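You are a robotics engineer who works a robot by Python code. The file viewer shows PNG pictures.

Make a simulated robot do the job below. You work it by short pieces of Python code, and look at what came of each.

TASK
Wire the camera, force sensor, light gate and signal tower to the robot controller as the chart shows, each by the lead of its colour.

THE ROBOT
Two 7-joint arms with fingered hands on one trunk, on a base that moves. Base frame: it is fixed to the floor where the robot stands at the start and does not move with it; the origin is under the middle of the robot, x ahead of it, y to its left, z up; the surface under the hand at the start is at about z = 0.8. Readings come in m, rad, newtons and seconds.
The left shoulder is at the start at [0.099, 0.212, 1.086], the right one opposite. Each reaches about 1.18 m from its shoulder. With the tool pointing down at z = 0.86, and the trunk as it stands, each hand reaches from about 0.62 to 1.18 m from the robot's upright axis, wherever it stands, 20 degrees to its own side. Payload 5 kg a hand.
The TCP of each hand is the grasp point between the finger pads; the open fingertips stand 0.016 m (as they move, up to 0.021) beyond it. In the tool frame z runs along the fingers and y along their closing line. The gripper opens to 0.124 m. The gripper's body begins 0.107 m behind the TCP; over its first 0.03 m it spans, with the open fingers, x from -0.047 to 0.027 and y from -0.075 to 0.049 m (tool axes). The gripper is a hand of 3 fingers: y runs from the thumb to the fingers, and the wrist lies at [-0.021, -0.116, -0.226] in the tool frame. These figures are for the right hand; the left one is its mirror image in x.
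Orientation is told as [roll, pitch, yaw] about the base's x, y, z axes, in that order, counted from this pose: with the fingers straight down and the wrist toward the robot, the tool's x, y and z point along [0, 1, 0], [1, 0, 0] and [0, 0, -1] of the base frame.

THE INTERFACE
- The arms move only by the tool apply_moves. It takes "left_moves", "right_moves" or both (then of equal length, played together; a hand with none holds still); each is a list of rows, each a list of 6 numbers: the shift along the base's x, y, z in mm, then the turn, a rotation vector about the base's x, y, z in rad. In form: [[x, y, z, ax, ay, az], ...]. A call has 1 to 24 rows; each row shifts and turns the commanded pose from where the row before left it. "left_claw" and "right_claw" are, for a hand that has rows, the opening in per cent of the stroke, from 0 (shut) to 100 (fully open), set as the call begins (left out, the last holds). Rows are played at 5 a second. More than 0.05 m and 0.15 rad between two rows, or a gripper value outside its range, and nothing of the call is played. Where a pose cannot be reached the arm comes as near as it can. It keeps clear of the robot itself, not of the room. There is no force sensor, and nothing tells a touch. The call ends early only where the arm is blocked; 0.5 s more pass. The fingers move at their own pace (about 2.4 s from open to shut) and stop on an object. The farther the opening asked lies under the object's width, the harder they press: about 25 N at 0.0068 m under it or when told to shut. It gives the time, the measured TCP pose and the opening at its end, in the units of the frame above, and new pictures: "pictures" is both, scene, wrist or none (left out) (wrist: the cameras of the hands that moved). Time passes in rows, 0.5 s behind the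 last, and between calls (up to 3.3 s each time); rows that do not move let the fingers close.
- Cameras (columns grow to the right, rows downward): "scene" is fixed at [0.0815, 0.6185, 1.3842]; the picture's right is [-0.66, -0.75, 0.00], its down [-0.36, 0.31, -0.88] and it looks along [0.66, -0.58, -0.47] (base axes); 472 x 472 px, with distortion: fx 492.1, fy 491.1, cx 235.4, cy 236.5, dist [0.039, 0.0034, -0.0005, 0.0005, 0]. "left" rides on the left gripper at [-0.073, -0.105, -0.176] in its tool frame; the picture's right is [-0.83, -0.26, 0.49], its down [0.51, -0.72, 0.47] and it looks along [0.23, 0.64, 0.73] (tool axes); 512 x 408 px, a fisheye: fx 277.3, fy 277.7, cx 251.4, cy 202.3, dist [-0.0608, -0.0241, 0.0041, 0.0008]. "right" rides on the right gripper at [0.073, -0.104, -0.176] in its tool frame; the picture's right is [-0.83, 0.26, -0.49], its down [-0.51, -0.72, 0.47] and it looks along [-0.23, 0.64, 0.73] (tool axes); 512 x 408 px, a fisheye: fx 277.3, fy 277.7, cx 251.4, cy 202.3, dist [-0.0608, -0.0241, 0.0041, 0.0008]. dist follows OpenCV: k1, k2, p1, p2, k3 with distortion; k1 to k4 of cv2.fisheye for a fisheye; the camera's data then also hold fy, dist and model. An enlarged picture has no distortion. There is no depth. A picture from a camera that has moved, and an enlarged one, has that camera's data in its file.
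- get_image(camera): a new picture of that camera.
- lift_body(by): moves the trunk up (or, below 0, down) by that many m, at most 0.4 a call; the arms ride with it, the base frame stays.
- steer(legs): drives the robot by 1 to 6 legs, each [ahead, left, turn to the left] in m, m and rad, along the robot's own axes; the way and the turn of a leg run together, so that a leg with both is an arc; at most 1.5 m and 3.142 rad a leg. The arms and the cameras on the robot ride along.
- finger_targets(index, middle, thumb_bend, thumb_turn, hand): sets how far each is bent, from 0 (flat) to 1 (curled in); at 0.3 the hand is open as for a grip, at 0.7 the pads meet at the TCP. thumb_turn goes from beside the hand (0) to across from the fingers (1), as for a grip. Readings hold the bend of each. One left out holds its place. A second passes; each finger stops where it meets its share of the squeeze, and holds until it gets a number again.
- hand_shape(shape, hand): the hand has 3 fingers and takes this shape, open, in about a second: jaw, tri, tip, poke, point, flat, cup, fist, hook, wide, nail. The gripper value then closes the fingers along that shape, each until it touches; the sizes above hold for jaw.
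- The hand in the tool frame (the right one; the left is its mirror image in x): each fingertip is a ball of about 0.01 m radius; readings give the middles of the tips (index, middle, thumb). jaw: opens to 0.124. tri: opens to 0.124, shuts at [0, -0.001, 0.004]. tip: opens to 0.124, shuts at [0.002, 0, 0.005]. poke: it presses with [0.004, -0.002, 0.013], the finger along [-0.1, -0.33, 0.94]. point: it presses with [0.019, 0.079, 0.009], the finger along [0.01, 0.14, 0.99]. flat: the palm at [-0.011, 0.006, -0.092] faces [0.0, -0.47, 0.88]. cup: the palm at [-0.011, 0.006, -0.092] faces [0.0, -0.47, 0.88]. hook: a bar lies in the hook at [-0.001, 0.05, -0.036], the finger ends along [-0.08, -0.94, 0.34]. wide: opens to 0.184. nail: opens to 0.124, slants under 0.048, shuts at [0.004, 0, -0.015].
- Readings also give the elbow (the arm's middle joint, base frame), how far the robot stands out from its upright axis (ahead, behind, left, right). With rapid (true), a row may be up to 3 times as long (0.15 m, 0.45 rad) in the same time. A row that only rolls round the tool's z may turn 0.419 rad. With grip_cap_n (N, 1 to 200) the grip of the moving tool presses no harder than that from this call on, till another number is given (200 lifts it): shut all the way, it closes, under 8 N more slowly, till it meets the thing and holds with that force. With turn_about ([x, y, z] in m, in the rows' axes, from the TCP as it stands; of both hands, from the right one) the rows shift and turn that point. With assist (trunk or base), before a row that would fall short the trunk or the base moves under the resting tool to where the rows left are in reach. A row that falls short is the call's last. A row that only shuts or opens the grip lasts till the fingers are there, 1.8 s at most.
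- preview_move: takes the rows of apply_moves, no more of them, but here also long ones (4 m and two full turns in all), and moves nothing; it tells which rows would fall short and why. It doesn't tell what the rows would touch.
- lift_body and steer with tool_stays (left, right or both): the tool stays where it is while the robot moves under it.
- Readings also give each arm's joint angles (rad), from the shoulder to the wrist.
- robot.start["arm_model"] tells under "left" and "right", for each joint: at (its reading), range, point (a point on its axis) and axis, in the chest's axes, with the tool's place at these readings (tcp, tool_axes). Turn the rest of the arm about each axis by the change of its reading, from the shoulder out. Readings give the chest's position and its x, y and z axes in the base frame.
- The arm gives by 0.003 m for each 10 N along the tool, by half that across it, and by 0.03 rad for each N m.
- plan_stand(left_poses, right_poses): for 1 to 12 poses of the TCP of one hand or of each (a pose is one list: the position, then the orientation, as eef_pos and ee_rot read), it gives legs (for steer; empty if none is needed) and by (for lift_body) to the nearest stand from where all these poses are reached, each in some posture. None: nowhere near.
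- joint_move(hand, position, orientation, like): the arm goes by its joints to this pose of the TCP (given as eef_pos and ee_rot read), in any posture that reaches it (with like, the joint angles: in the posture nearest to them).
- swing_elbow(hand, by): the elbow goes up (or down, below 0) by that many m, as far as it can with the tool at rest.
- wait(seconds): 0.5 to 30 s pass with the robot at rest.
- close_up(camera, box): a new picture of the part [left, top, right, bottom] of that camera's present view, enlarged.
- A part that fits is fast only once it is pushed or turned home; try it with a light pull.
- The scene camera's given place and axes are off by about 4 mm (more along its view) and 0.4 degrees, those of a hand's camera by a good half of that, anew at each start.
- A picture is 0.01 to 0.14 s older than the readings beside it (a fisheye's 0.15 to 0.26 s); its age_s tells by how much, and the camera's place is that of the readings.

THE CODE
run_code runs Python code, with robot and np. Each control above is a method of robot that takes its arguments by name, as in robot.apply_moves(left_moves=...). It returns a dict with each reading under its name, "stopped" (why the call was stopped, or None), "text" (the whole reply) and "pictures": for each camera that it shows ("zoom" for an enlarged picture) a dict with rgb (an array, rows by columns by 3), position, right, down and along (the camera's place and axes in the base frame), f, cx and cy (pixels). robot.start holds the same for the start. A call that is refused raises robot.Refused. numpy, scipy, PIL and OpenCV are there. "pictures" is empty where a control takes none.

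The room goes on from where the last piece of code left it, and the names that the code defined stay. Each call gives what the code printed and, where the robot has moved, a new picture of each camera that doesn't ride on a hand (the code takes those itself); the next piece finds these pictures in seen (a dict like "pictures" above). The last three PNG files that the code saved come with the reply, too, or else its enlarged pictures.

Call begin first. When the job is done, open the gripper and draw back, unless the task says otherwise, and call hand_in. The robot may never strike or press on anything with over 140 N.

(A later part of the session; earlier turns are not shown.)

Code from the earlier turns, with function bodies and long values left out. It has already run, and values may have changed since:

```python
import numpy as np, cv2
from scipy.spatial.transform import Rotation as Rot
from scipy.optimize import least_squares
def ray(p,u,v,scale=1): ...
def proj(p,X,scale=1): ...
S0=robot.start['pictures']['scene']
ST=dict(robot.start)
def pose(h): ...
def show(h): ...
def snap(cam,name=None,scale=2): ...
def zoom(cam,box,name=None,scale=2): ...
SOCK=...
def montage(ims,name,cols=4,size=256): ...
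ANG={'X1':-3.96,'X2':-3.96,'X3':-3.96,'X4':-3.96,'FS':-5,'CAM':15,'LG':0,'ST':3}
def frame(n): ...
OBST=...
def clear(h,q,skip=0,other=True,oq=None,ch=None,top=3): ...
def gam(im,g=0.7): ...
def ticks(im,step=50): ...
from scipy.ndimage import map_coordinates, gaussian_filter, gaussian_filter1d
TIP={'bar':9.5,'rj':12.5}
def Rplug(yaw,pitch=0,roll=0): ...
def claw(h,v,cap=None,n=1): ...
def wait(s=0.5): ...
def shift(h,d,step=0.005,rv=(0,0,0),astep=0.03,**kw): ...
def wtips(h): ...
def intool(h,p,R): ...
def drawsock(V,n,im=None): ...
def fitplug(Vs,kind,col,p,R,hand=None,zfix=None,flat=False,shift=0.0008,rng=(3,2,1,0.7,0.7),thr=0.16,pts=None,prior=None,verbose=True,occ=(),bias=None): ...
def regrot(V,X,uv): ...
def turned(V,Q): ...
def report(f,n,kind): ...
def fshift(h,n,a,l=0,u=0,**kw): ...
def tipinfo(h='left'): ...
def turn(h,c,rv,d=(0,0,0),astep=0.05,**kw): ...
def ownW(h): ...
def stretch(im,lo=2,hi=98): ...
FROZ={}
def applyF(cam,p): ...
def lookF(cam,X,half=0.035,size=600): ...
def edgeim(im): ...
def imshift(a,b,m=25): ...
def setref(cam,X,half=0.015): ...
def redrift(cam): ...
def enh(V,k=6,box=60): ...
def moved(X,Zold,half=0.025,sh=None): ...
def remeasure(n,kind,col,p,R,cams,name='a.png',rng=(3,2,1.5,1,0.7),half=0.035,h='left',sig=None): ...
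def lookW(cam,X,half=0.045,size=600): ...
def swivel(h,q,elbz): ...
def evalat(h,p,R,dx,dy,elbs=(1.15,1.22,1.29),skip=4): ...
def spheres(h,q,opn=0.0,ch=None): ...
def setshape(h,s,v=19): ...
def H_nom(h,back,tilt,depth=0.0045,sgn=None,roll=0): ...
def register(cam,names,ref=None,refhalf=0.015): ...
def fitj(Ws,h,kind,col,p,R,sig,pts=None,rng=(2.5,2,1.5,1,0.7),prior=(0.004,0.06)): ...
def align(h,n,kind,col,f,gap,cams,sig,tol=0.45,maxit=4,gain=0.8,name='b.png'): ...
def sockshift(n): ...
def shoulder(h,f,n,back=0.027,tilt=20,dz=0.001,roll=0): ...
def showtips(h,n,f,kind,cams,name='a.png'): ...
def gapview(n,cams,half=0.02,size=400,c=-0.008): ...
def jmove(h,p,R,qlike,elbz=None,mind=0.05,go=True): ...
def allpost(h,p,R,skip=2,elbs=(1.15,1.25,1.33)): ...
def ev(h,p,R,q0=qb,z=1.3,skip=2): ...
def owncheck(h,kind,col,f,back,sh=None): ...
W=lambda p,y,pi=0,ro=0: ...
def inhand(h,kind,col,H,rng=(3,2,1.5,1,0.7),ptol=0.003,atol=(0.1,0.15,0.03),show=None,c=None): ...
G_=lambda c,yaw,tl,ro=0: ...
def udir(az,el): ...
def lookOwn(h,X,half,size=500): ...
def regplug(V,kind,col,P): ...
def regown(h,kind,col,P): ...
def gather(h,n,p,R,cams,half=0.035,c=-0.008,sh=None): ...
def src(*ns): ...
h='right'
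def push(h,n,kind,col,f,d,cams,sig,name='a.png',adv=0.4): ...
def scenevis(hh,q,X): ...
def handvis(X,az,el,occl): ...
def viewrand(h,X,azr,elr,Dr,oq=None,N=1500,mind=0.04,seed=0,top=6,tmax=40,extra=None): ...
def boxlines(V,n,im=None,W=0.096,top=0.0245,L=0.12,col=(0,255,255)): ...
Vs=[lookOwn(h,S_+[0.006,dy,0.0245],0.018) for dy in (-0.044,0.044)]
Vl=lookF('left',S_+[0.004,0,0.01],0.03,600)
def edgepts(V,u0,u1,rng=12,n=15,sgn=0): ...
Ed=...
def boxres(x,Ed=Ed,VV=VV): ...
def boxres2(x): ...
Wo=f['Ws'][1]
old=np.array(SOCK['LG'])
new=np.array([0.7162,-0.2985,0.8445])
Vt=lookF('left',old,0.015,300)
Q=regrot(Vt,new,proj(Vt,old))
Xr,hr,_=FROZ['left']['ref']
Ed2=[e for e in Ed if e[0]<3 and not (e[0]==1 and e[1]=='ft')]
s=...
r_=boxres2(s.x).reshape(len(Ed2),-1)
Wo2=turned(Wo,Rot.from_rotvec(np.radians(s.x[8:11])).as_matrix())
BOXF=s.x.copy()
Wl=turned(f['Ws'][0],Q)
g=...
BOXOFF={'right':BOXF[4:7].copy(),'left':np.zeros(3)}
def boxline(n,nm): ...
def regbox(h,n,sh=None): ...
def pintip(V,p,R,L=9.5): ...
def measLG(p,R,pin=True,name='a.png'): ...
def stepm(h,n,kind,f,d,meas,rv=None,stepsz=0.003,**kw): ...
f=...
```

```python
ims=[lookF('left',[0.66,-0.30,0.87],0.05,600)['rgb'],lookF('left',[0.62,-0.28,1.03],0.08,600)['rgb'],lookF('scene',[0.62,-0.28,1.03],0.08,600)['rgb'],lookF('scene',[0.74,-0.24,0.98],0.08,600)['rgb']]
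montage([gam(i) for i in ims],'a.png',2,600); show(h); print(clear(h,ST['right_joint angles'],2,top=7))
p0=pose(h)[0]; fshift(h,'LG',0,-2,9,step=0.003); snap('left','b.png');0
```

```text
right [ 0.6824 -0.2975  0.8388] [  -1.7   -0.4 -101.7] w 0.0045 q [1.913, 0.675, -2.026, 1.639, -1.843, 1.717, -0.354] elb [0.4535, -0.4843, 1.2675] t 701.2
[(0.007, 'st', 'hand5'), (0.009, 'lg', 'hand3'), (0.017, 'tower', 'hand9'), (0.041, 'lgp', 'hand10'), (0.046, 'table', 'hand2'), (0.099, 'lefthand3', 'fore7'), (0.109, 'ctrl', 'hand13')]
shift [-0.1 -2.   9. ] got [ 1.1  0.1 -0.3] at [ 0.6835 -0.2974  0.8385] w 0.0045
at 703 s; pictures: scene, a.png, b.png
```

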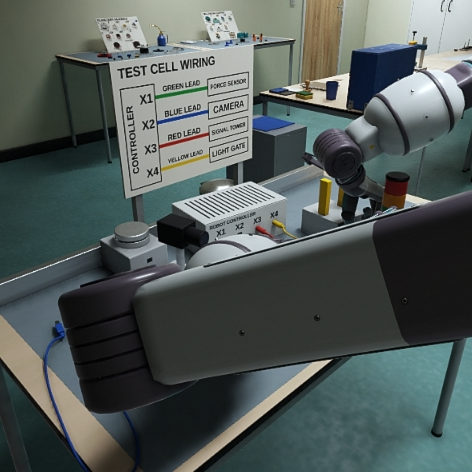

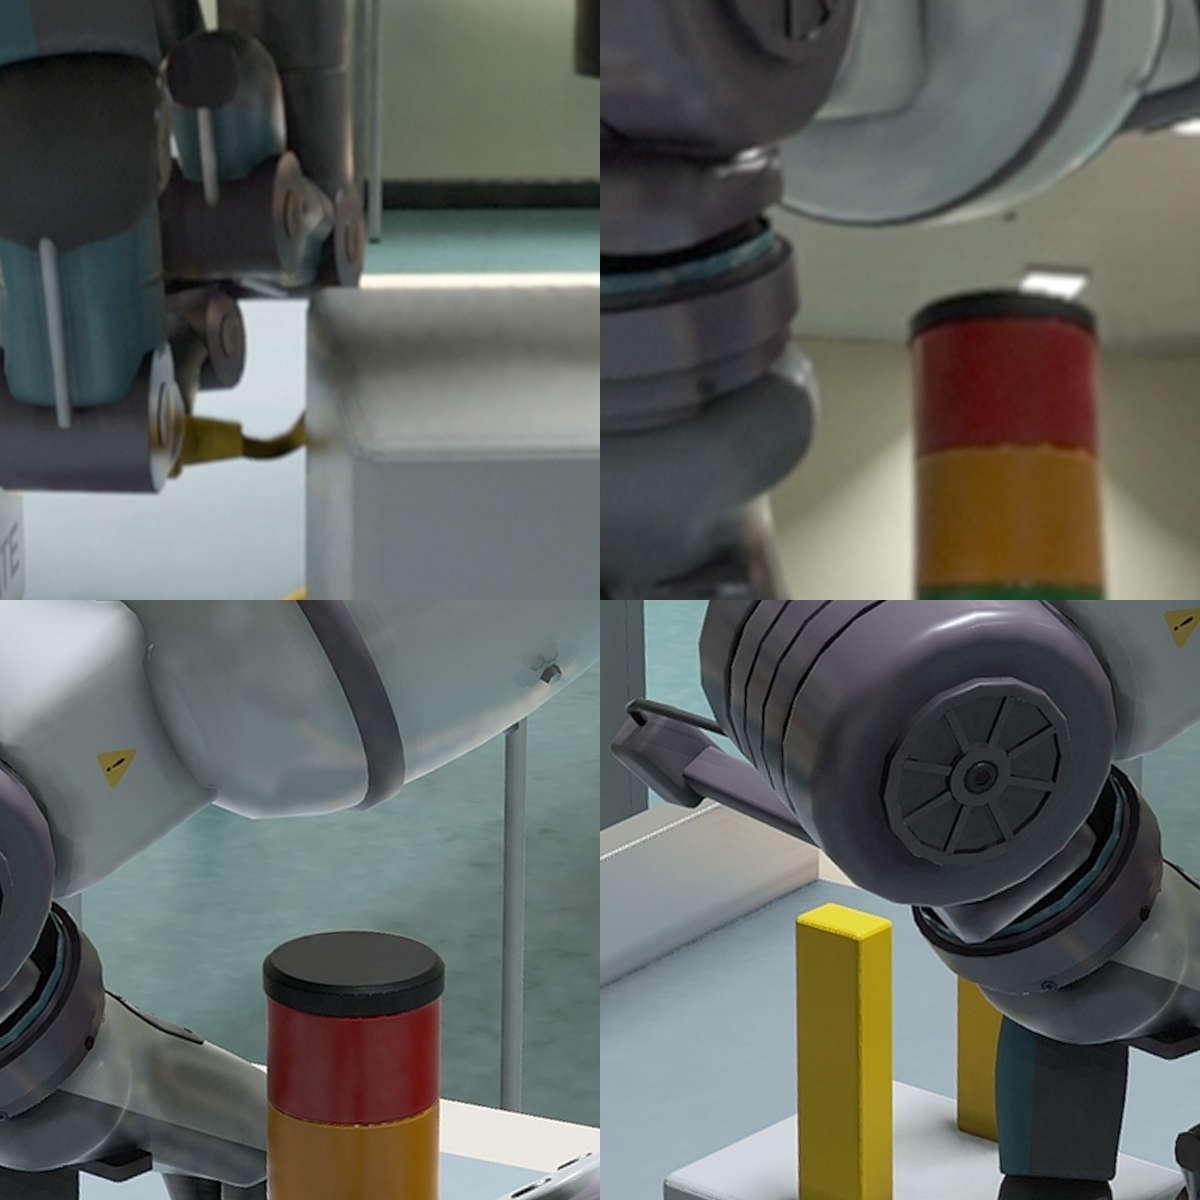

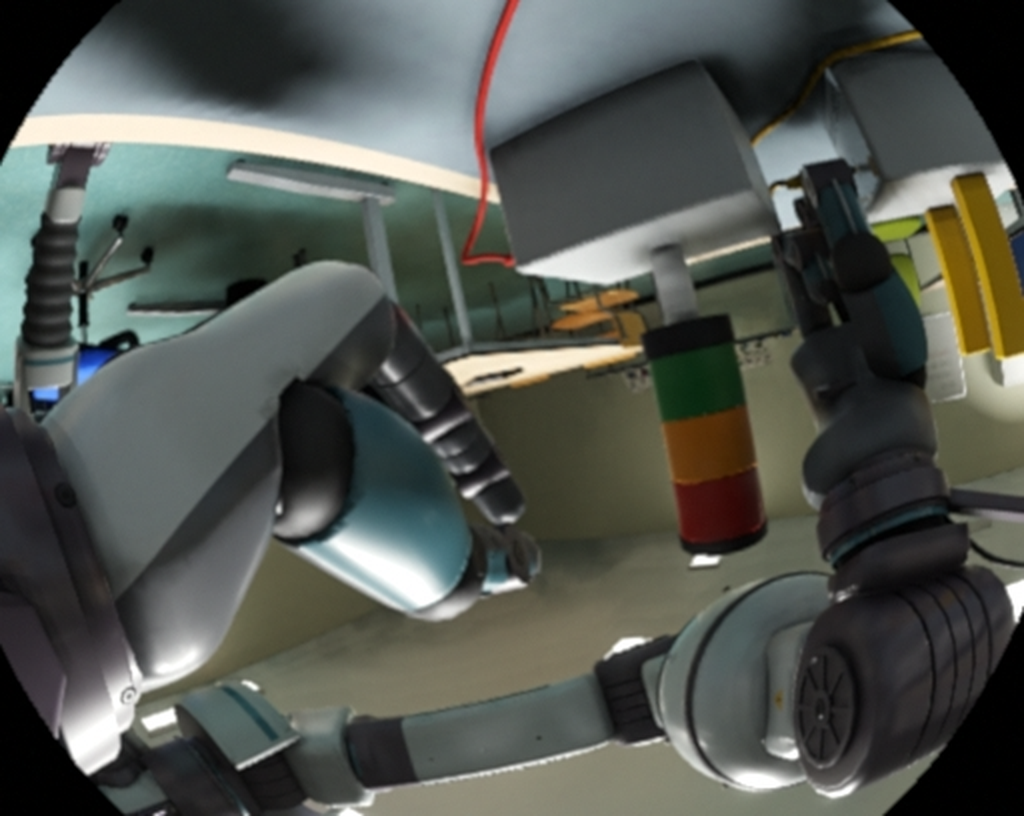

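```python
f=measLG(f['p'],f['R'])
f=stepm(h,'LG','bar',f,[0,0,0.5],measLG,rv=[-8,2.5,0],name='a.png')
montage([gam(lookF('left',[0.675,-0.30,0.865],0.04,700)['rgb'])],'b.png',1,700); print(clear(h,ST['right_joint angles'],2,top=5)); show(h)
```

```text
drift left [1.44 0.29] 0.97
 regbox [-0.77 -2.12 -0.99] rms 0.14
 pin [143.  290.8] 0.47
fit [ 0.7055 -0.2988  0.8474] [0.2 0.5 0.3] n [53, 76] med 0.13 offs [[-0.4, 0.3], [0.2, -0.4]] bias [-0.19  0.07]
tip rel socket [ahead,left,up] mm [-1.24 -0.28  3.  ] yaw,pitch,roll [2.3 0.5 0.3]
t 702.6 w 0.0045 [ 0.006   0.0104 -0.0136] [ 0.0024 -0.0152 -0.0162] d 26.0
 drift left [ 0.32 -0.27] 0.96
 regbox [-1.6  -2.79 -1.29] rms 0.13
 pin [165.7 295.7] 0.38
fit [ 0.704  -0.2998  0.8486] [-0.4 -1.6 -7.6] n [1, 15] med 0.18 offs [[0.0, 0.0], [-0.0, -0.0]] bias [ 0.01 -0.01]
tip rel socket [ahead,left,up] mm [-2.68 -1.48  3.85] yaw,pitch,roll [ 1.7 -1.6 -7.6]
t 704.1 w 0.0045 [ 0.006   0.0104 -0.0136] [ 0.0028 -0.016  -0.0156] d 26.7
[(0.006, 'st', 'hand5'), (0.009, 'lg', 'hand3'), (0.017, 'tower', 'fore5'), (0.04, 'lgp', 'hand10'), (0.041, 'table', 'hand3')]
right [ 0.6824 -0.2949  0.838 ] [  -2.2   -8.1 -102.2] w 0.0045 q [1.909, 0.6, -2.059, 1.592, -1.838, 1.82, -0.325] elb [0.468, -0.4578, 1.2635] t 704.1
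at 704 s; pictures: scene, a.png, b.png
```

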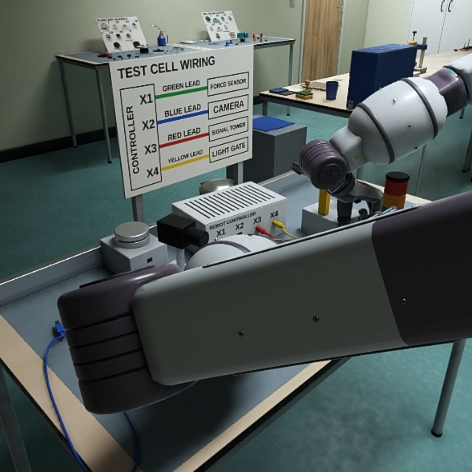

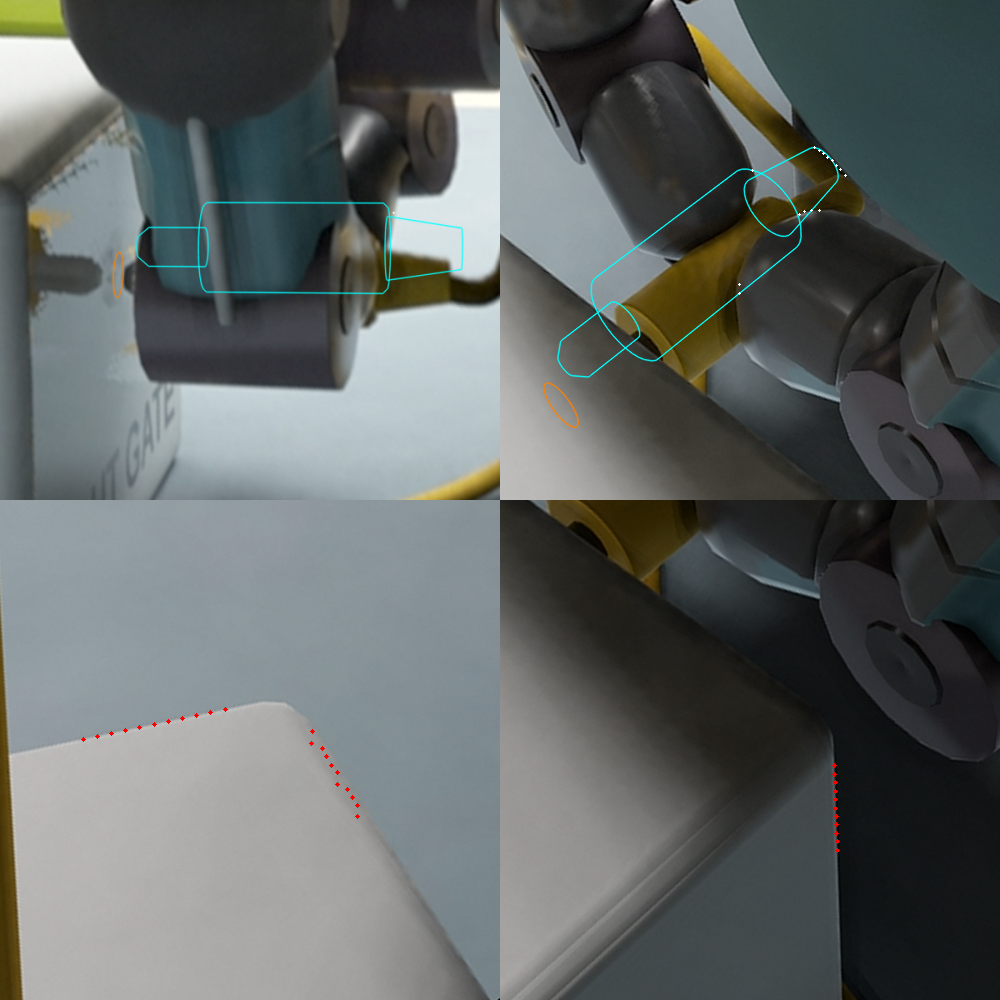

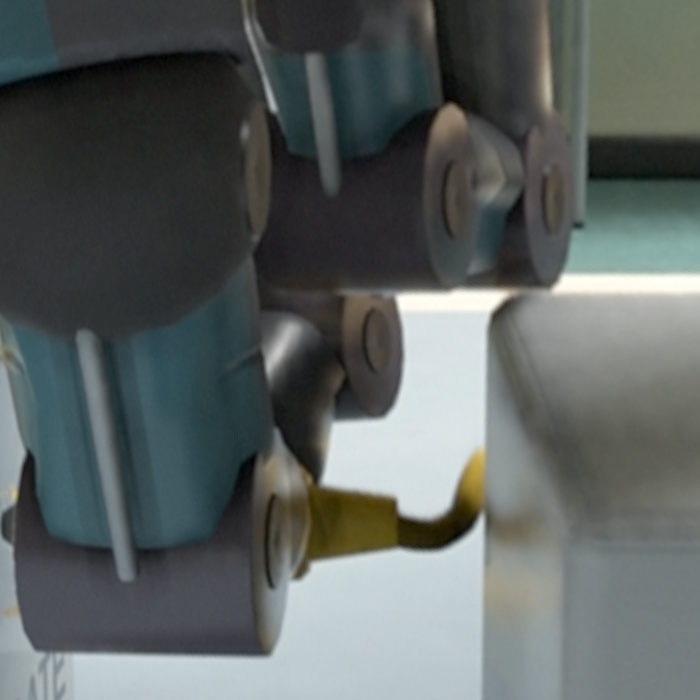

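```python
f=measLG(f['p']+[0.0015,0.0012,-0.0045],Rplug(0,-2,0))
```

```text
drift left [-0.02  0.01] 0.96
 regbox [-1.78 -2.95 -1.4 ] rms 0.15
 pin [148.3 297.2] 0.53
fit [ 0.7052 -0.2965  0.8452] [-1.6 -1.7 -0. ] n [42, 69] med 0.17 offs [[-0.2, 0.2], [0.1, -0.3]] bias [-0.16  0.1 ]
tip rel socket [ahead,left,up] mm [-1.6   1.65  0.39] yaw,pitch,roll [ 0.5 -1.7 -0. ]
t 704.1 w 0.0045 [ 0.006   0.0104 -0.0136] [ 0.0028 -0.016  -0.0156] d 26.7
at 704 s; pictures: a.png
```

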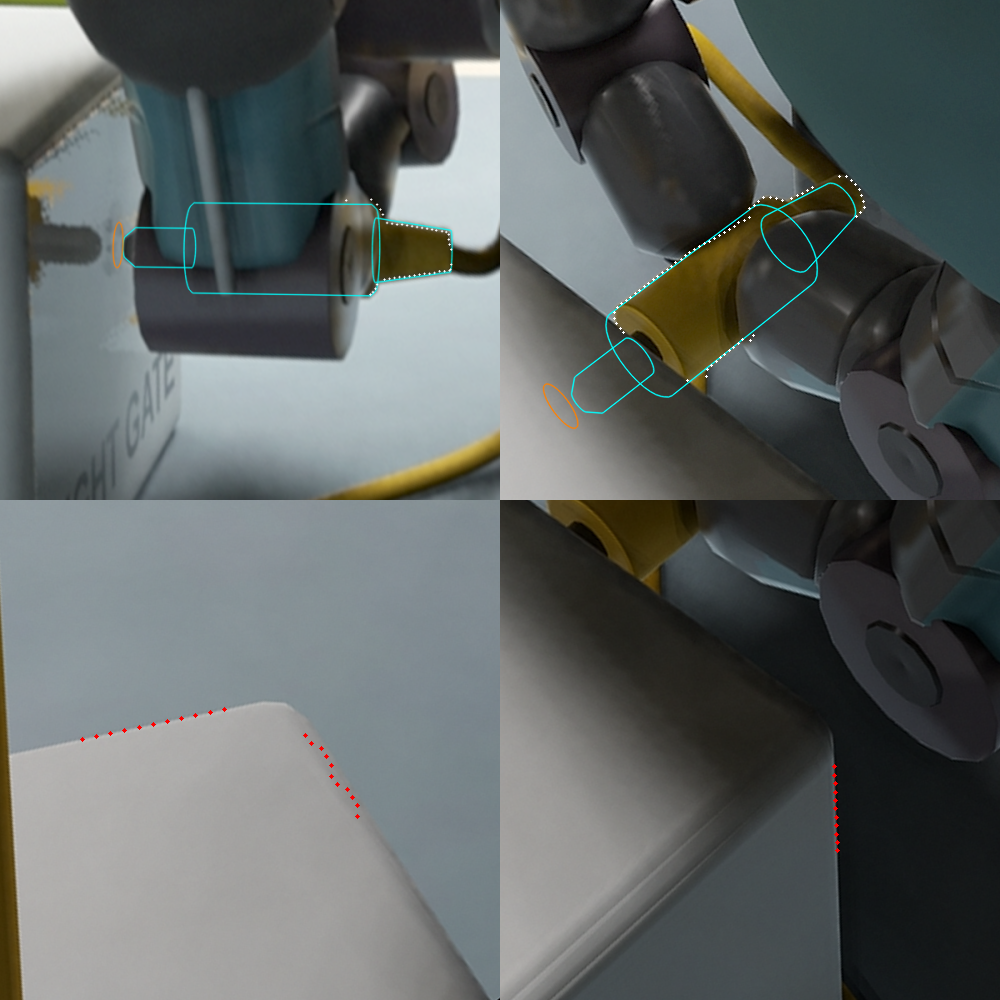

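```python
V=lookF('left',np.array(SOCK['LG']),0.012,600); im=stretch(V['rgb'])
Wn=f['Ws'][1]
montage([ticks(drawsock(V,'LG',im)),ticks(gam(Wn['rgb']))],'a.png',2,700)
print(proj(V,SOCK['LG']),proj(V,np.array(SOCK['LG'])+frame('LG')@[0,0.001,0]),proj(V,np.array(SOCK['LG'])+frame('LG')@[0.001,0,0]),proj(V,np.array(SOCK['LG'])+frame('LG')@[0,0,0.001]))
g=fitplug([Wn],'bar','yellow',f['p'],f['R'],shift=0.00005,prior=(0.004,0.06),rng=(3,2,1,0.7)); report(g,'LG','bar');0
```

```text
[299.5 299.5] [293.9038 305.8268] [275.1471 298.0567] [299.5    275.3324]
fit [ 0.704  -0.2955  0.8468] [-0.9 -0.9  0. ] n [70] med 0.08 offs [[0.0, -0.0]] bias [0.03]
tip rel socket [ahead,left,up] mm [-2.79  2.7   2.19] yaw,pitch,roll [ 1.2 -0.9  0. ]
at 704 s; pictures: a.png
```

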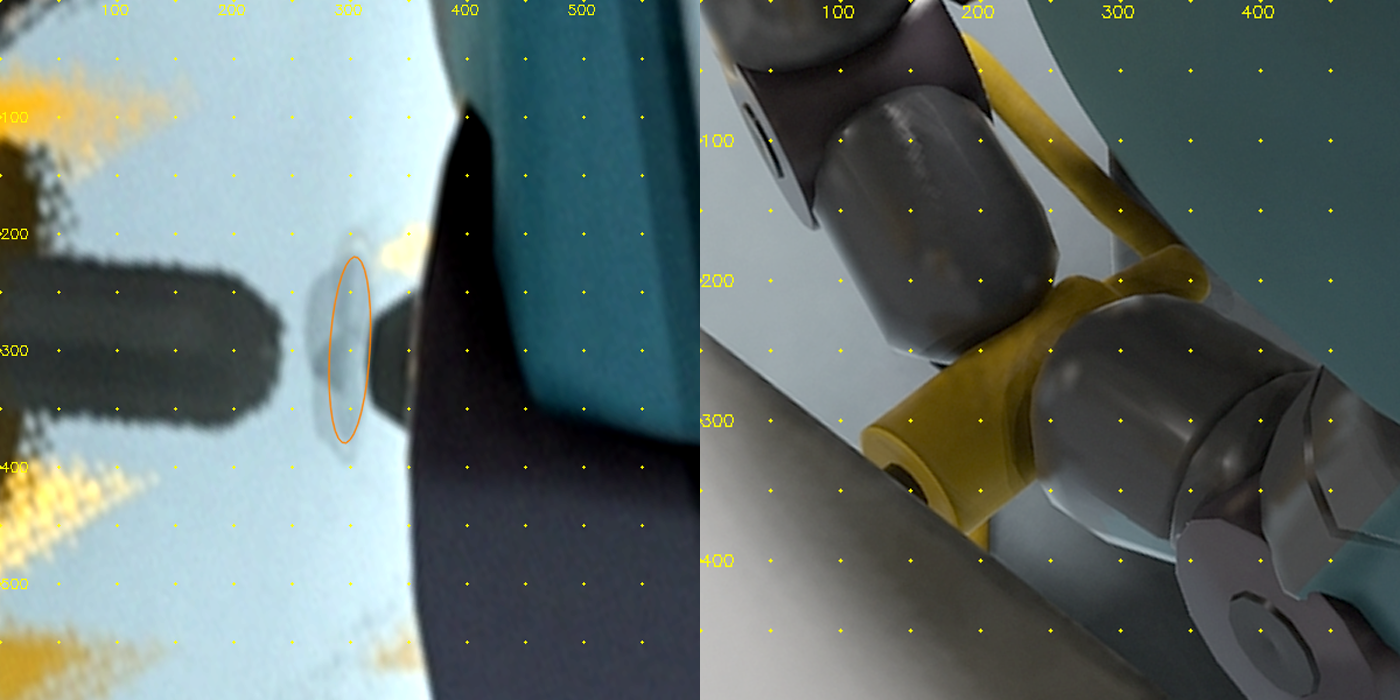

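```python
def mirrorview(n,cam='left',name='b.png'):
    redrift(cam); V=lookF(cam,np.array(SOCK[n]),0.012,600); im=stretch(V['rgb']); montage([ticks(drawsock(V,n,im)),ticks(im)],name,2,700); return V
def mirsolve(V,n,ur,um):
    F=frame(n); S=np.array(SOCK[n])
    s=least_squares(lambda e:np.r_[proj(V,S+F@e/1000)-ur,proj(V,S+F@(e*[-1,1,1])/1000)-um],np.zeros(3)); print('mirror: tip',s.x.round(2),'res',s.fun.round(1)); return s.x
f=stepm(h,'LG','bar',f,[0.4,-3.0,-0.4],measLG); V=mirrorview('LG')
```

```text
shift [ 0.3 -3.  -0.4] got [ 0.5 -1.5 -0.1] at [ 0.6829 -0.2964  0.8379] w 0.0042
 drift left [-0.02 -0.46] 0.97
 regbox [-2.26 -2.58 -1.24] rms 0.13
 pin [149.1 300.9] 0.51
fit [ 0.7054 -0.2986  0.8448] [-4.3 -1.5 -0.1] n [42, 67] med 0.15 offs [[-0.2, 0.2], [0.1, -0.2]] bias [-0.15  0.11]
tip rel socket [ahead,left,up] mm [-1.28 -0.89  0.07] yaw,pitch,roll [-2.1 -1.5 -0.1]
t 705.2 w 0.0042 [ 0.006   0.0104 -0.0136] [ 0.0028 -0.016  -0.0156] d 26.7
 drift left [-0.  0.] 0.97
at 705 s; pictures: scene, a.png, b.png
```

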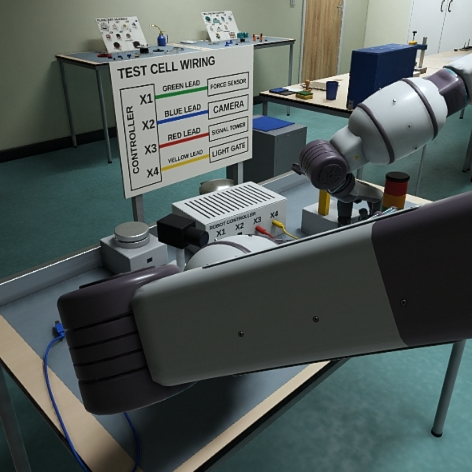

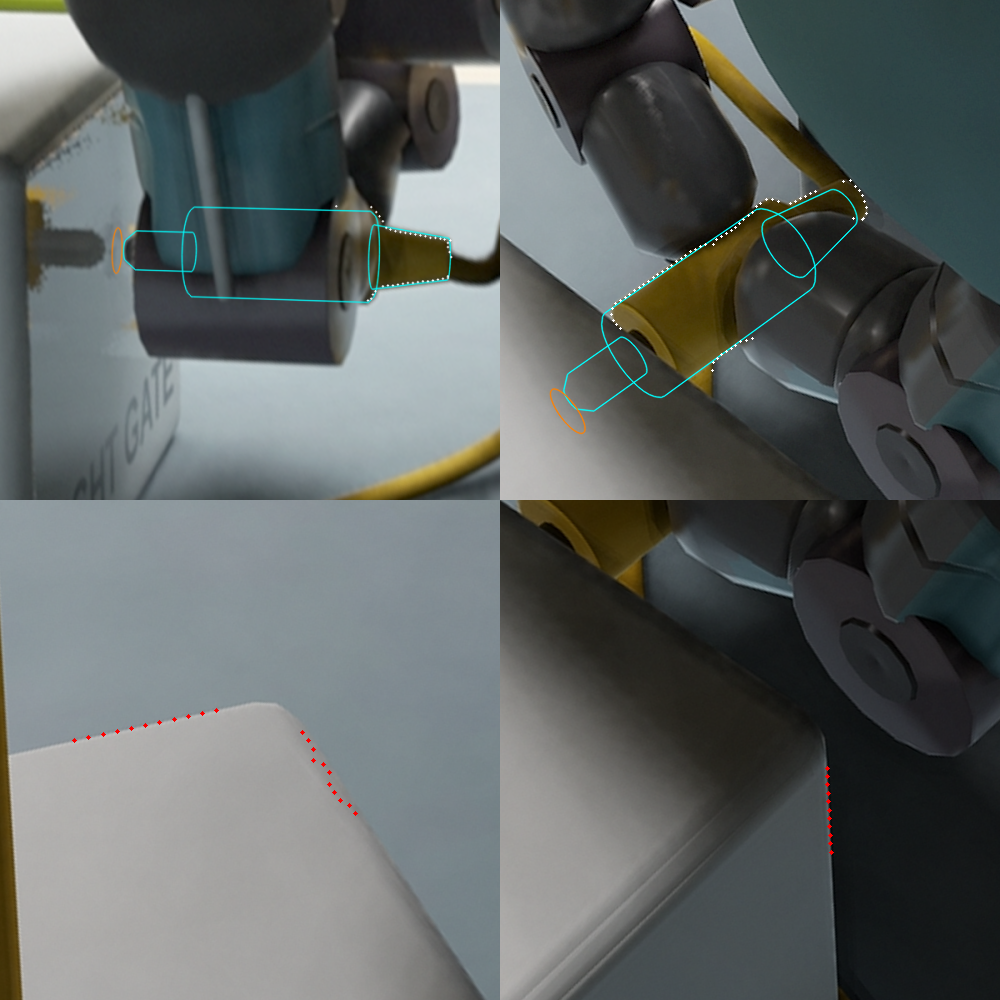

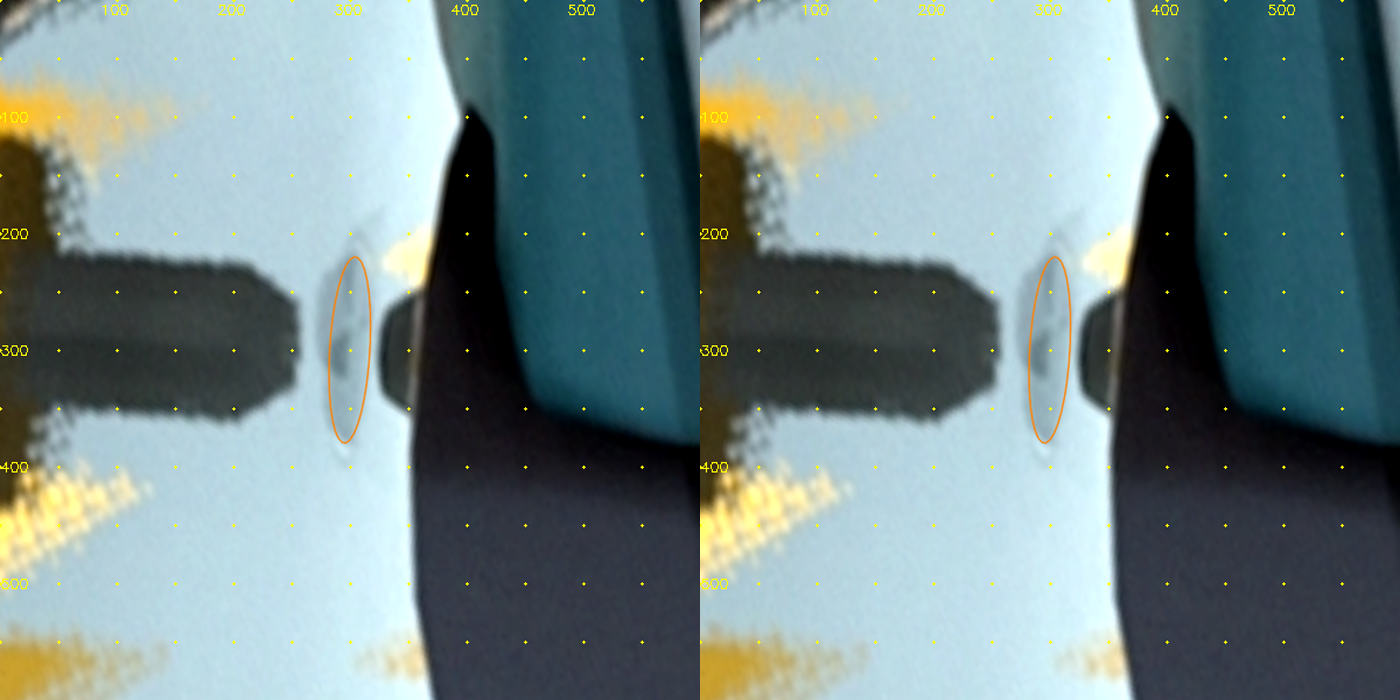

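```python
H0=inhand(h,'bar','yellow',intool(h,f['p'],f['R']))
fshift(h,'LG',2.5,-0.4,-0.2,step=0.001); f=measLG(f['p']+[0.002,0,0],f['R'],pin=False); V=mirrorview('LG'); H1=inhand(h,'bar','yellow',H0)
```

```text
inhand [21.5 -2.2 -6.2] tilt -0.0 yaw -7.4 pinch in plug [-16.9   3.9   7.9] ax [-0.13 -0.98 -0.14]
shift [ 2.5 -0.5 -0.2] got [ 0.1 -1.4 -1.3] at [ 0.683  -0.2978  0.8366] w 0.0042
 drift left [-0.11  0.04] 0.96
 regbox [-0.6 -3.4 -1.7] rms 0.12
fit [ 0.7073 -0.3008  0.8445] [-6.3  1.1  0.1] n [42, 54] med 0.21 offs [[-0.1, 0.1], [0.1, -0.2]] bias [-0.15  0.1 ]
tip rel socket [ahead,left,up] mm [ 0.71 -3.28  0.23] yaw,pitch,roll [-4.2  1.1  0.1]
t 706.6 w 0.0042 [ 0.0057  0.0095 -0.0136] [ 0.0028 -0.016  -0.0156] d 25.7
 drift left [ 0. -0.] 0.96
inhand [21.8 -2.3 -7.5] tilt -1.8 yaw -6.2 pinch in plug [-17.1   3.8   7.2] ax [-0.11 -0.98 -0.14]
at 707 s; pictures: scene, a.png, b.png
```

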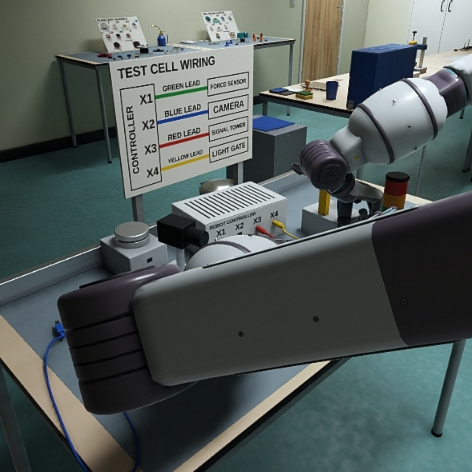

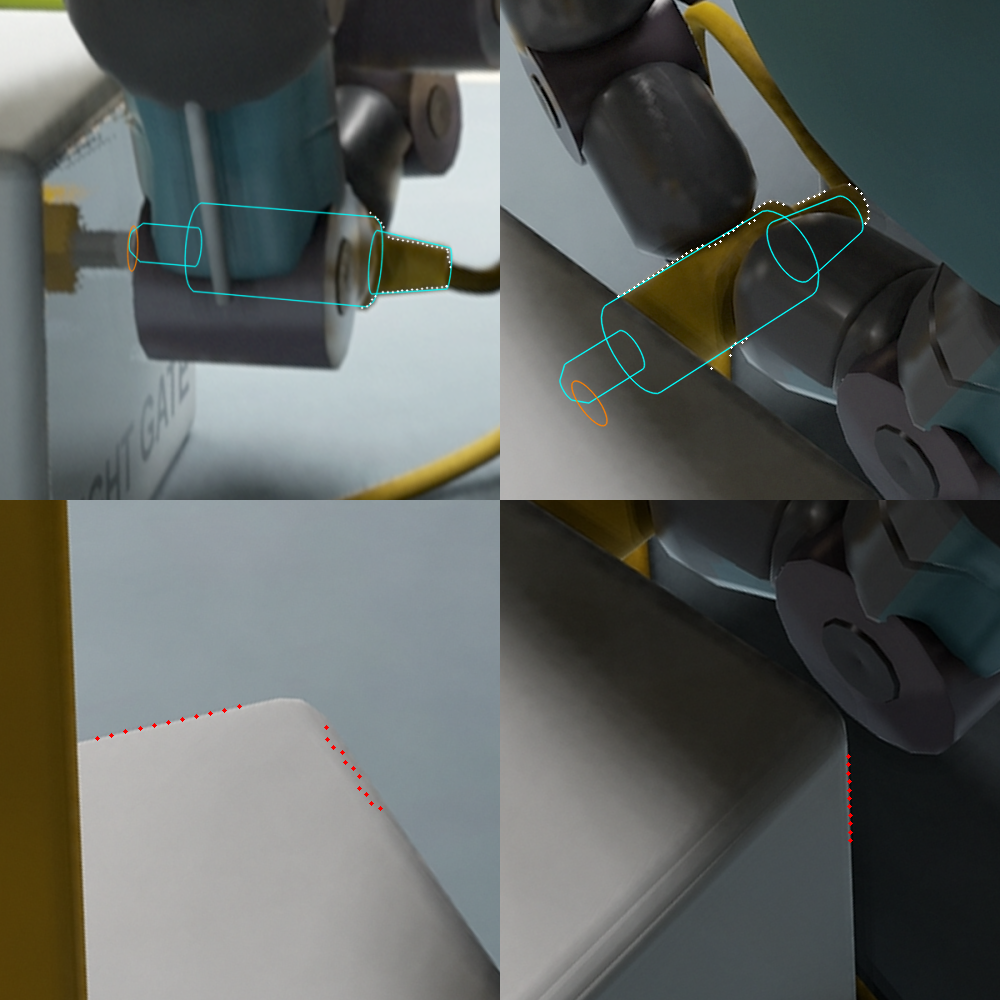

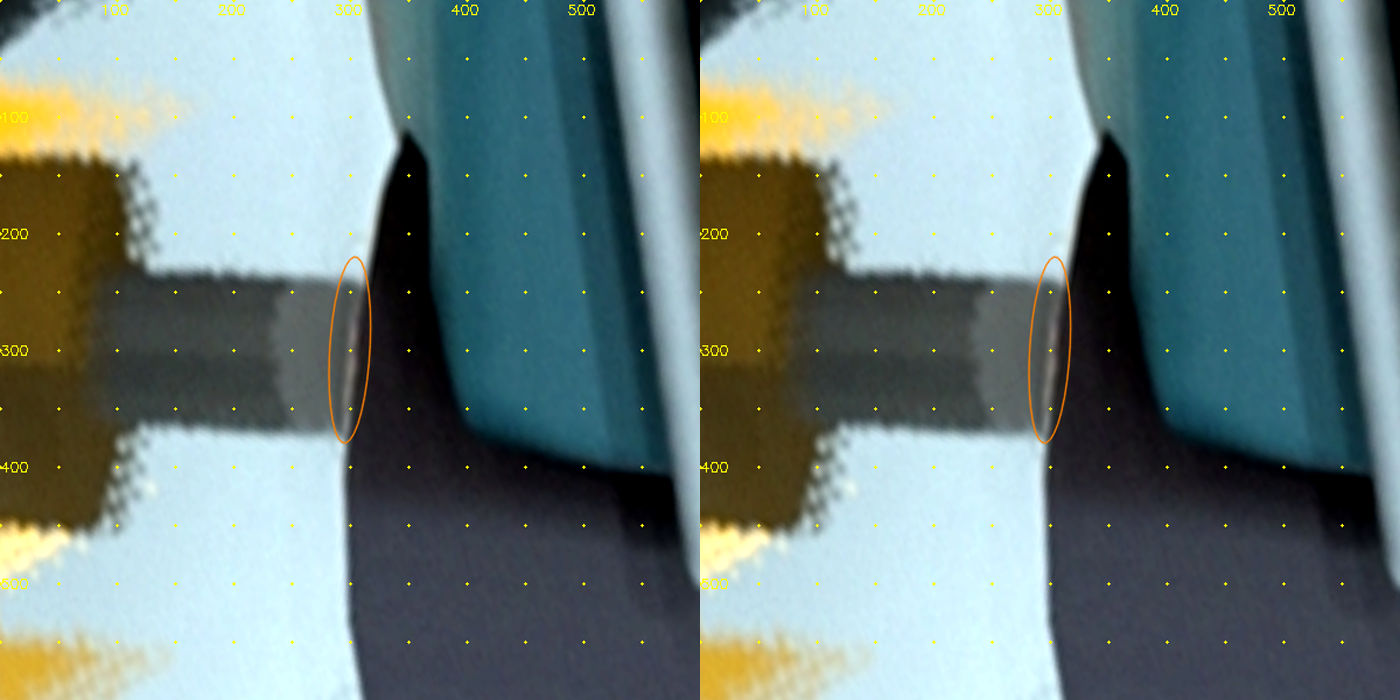

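```python
claw(h,0,cap=10); fshift(h,'LG',3,0.3,0,step=0.001); tipinfo(h)
redrift('left'); V=lookF('left',np.array(SOCK['LG'])+[-0.012,0,0],0.035,700); sh=[ticks(drawsock(V,'LG',gam(V['rgb'])))]; H1=inhand(h,'bar','yellow',H1,show=sh); montage(sh,'a.png',2,700); V=mirrorview('LG')
```

```text
shift [3.  0.2 0. ] got [4.  1.3 1. ] at [ 0.687  -0.2969  0.8374] w 0.0029
t 709.0 w 0.0029 [ 0.0057  0.0095 -0.0136] [ 0.0005 -0.0151 -0.0157] d 25.2
 drift left [-0.24  0.09] 0.97
inhand [20.5 -2.5 -7.1] tilt -0.8 yaw -7.7 pinch in plug [-17.1   3.7   7.4] ax [-0.13 -0.98 -0.14]
 drift left [0. 0.] 0.97
at 709 s; pictures: scene, a.png, b.png
```

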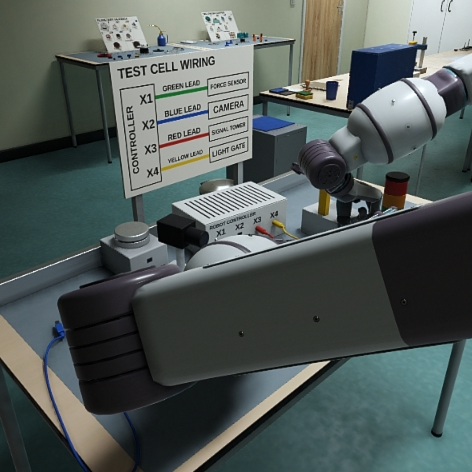

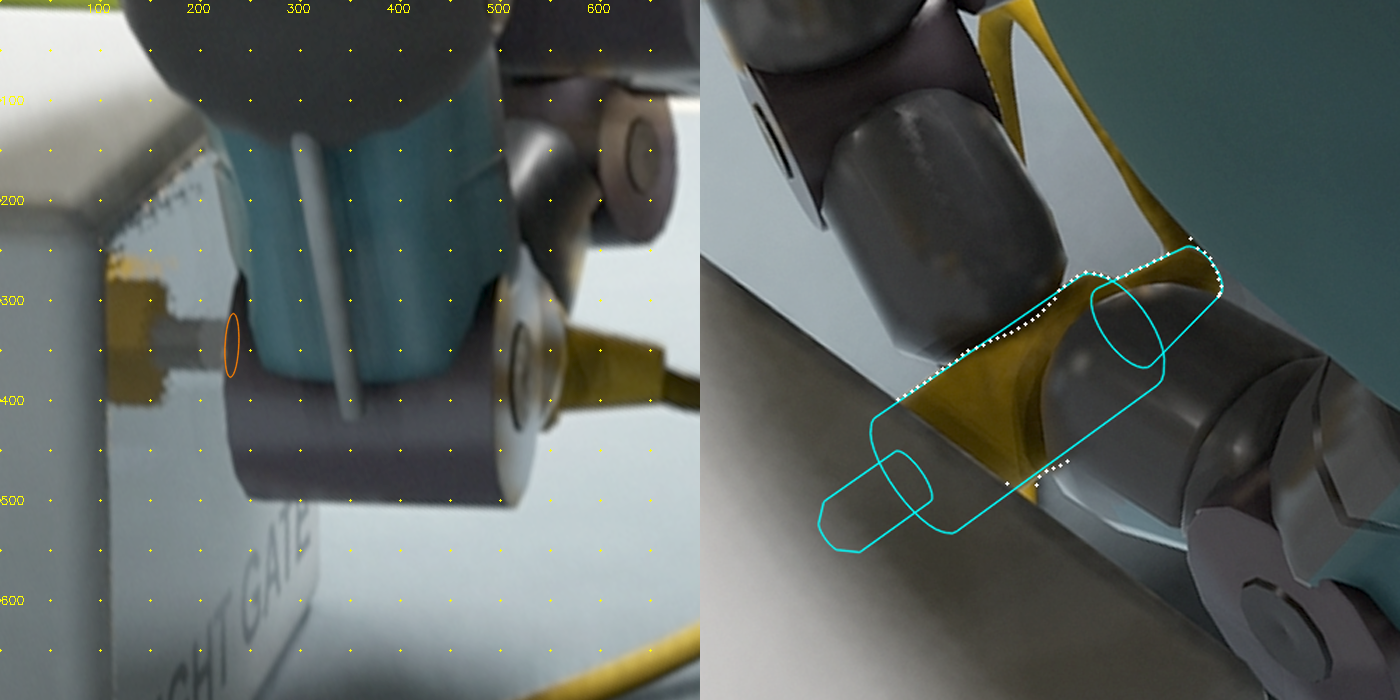

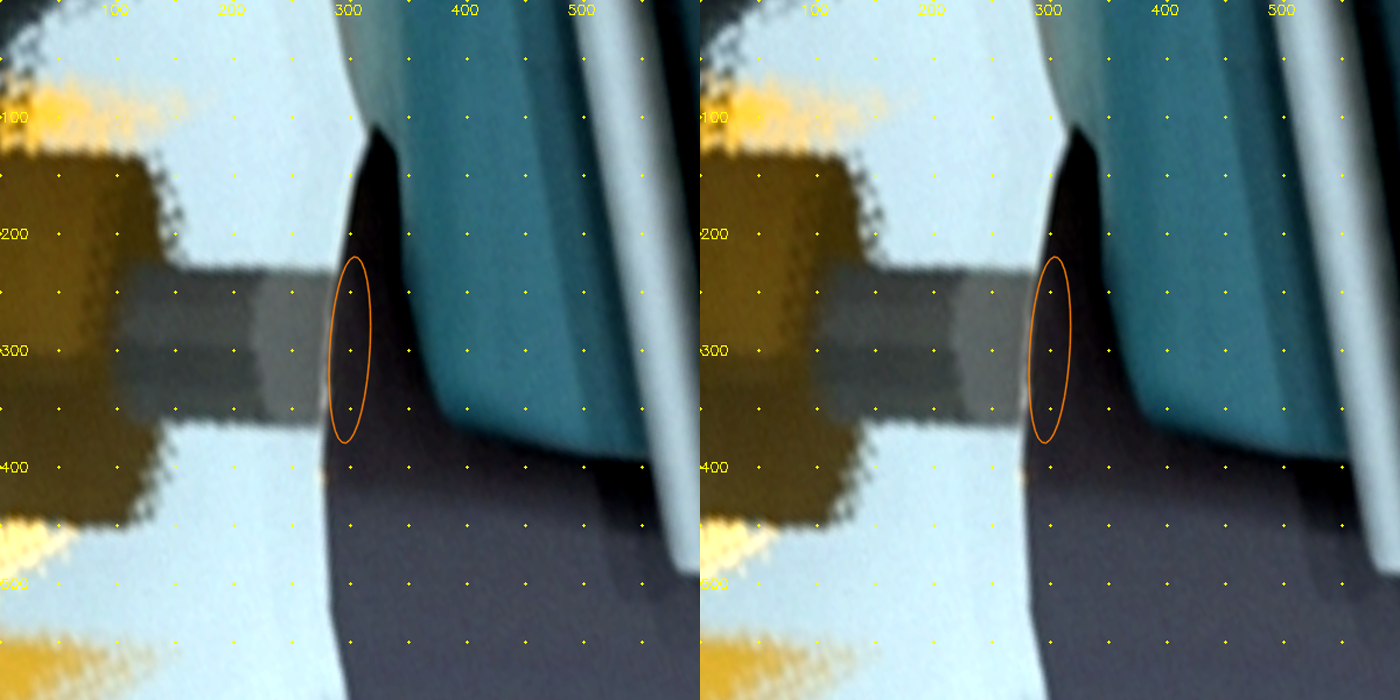

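```python
def lookLG(name='a.png'):
    global H1
    redrift('left'); V=lookF('left',np.array(SOCK['LG'])+[-0.012,0,0],0.035,700); sh=[ticks(drawsock(V,'LG',gam(V['rgb'])))]; H1=inhand(h,'bar','yellow',H1,show=sh); montage(sh,name,2,700); tipinfo(h)
    moved(np.array([0.774,-0.263,0.95]),Zlg,half=0.02); return V
b=applyF('scene',S0); u=proj(b,np.array([0.774,-0.263,0.93])); Zlg=zoom('scene',[u[0]-30,u[1]-30,u[0]+30,u[1]+30])
fshift(h,'LG',3,0,0,step=0.001); V=lookLG('a.png')
fshift(h,'LG',2,0,0,step=0.001); V=lookLG('b.png')
```

```text
shift [ 3.  -0.1  0. ] got [ 2.5 -1.6 -1. ] at [ 0.6895 -0.2985  0.8364] w 0.0027
 drift left [-0.23  0.12] 0.96
inhand [19.8 -2.5 -7.1] tilt -1.8 yaw -8.8 pinch in plug [-16.2   3.9   7.6] ax [-0.16 -0.98 -0.14]
t 710.3 w 0.0027 [ 0.0057  0.0095 -0.0136] [ 0.0005 -0.0151 -0.0157] d 25.2
 scene shift mm [-1.77 -0.52] 0.88
shift [ 2.  -0.1  0. ] got [-0.4  0.7 -0.1] at [ 0.6891 -0.2978  0.8363] w 0.0031
 drift left [-0.08  0.07] 0.95
inhand [19.4 -2.6 -7.4] tilt -2.9 yaw -9.4 pinch in plug [-15.    3.8   8.1] ax [-0.17 -0.98 -0.13]
t 711.5 w 0.0031 [ 0.0057  0.0095 -0.0136] [ 0.0017 -0.0149 -0.0167] d 24.9
 scene shift mm [-2.51 -0.54] 0.85
at 711 s; pictures: scene, a.png, b.png
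```

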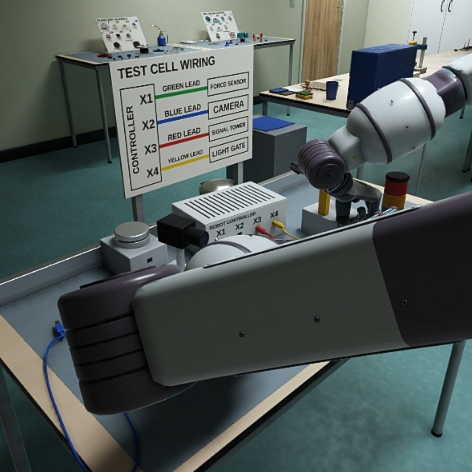

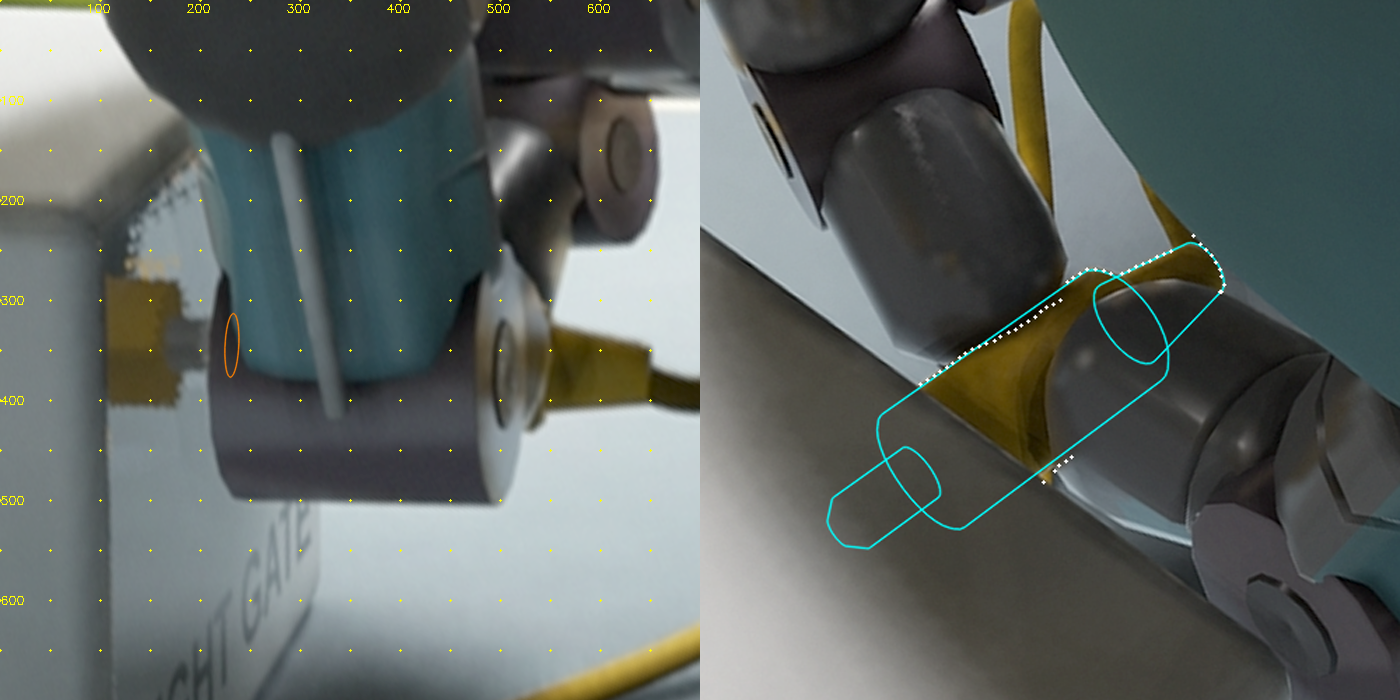

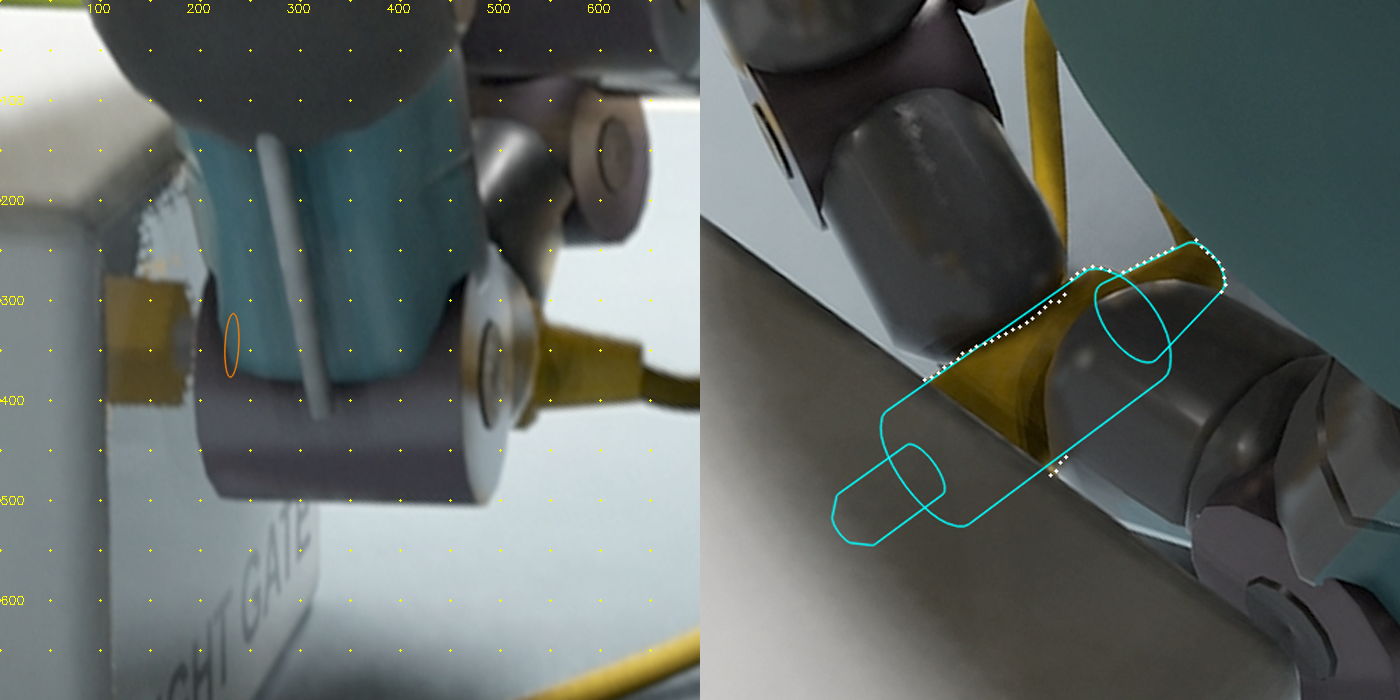

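```python
fshift(h,'LG',1,0,0,step=0.001); V=lookLG('a.png')
fshift(h,'LG',-2,0,0,step=0.001); claw(h,12,cap=200); wait(0.5); V=lookLG('b.png'); print(wtips(h))
```

```text
shift [ 1. -0.  0.] got [2.7 0.3 0.8] at [ 0.6918 -0.2975  0.8371] w 0.0031
 drift left [-0.14  0.07] 0.94
inhand [18.8 -2.6 -7.9] tilt -4.9 yaw -9.9 pinch in plug [-14.2   3.8   8. ] ax [-0.18 -0.97 -0.13]
t 712.4 w 0.0031 [ 0.0057  0.0095 -0.0136] [ 0.0017 -0.0149 -0.0167] d 24.9
 scene shift mm [-3.33 -1.07] 0.70
shift [-2.   0.1  0. ] got [-1.3  0.2 -0.7] at [ 0.6905 -0.2973  0.8364] w 0.0032
 drift left [ 0.63 -0.61] 0.95
inhand [18.3 -2.7 -7.9] tilt -7.8 yaw -10.0 pinch in plug [-14.1   1.3   9.6] ax [-0.19 -0.97 -0.13]
t 715.5 w 0.017 [ 0.0054  0.0189 -0.0153] [ 0.0012 -0.0189 -0.0161] d 38.0
 scene shift mm [-3.33 -0.53] 0.40
[[ 0.6932 -0.3151  0.8535]
 [ 0.6838 -0.2829  0.892 ]
 [ 0.6973 -0.2775  0.8488]]
at 715 s; pictures: scene, a.png, b.png
```

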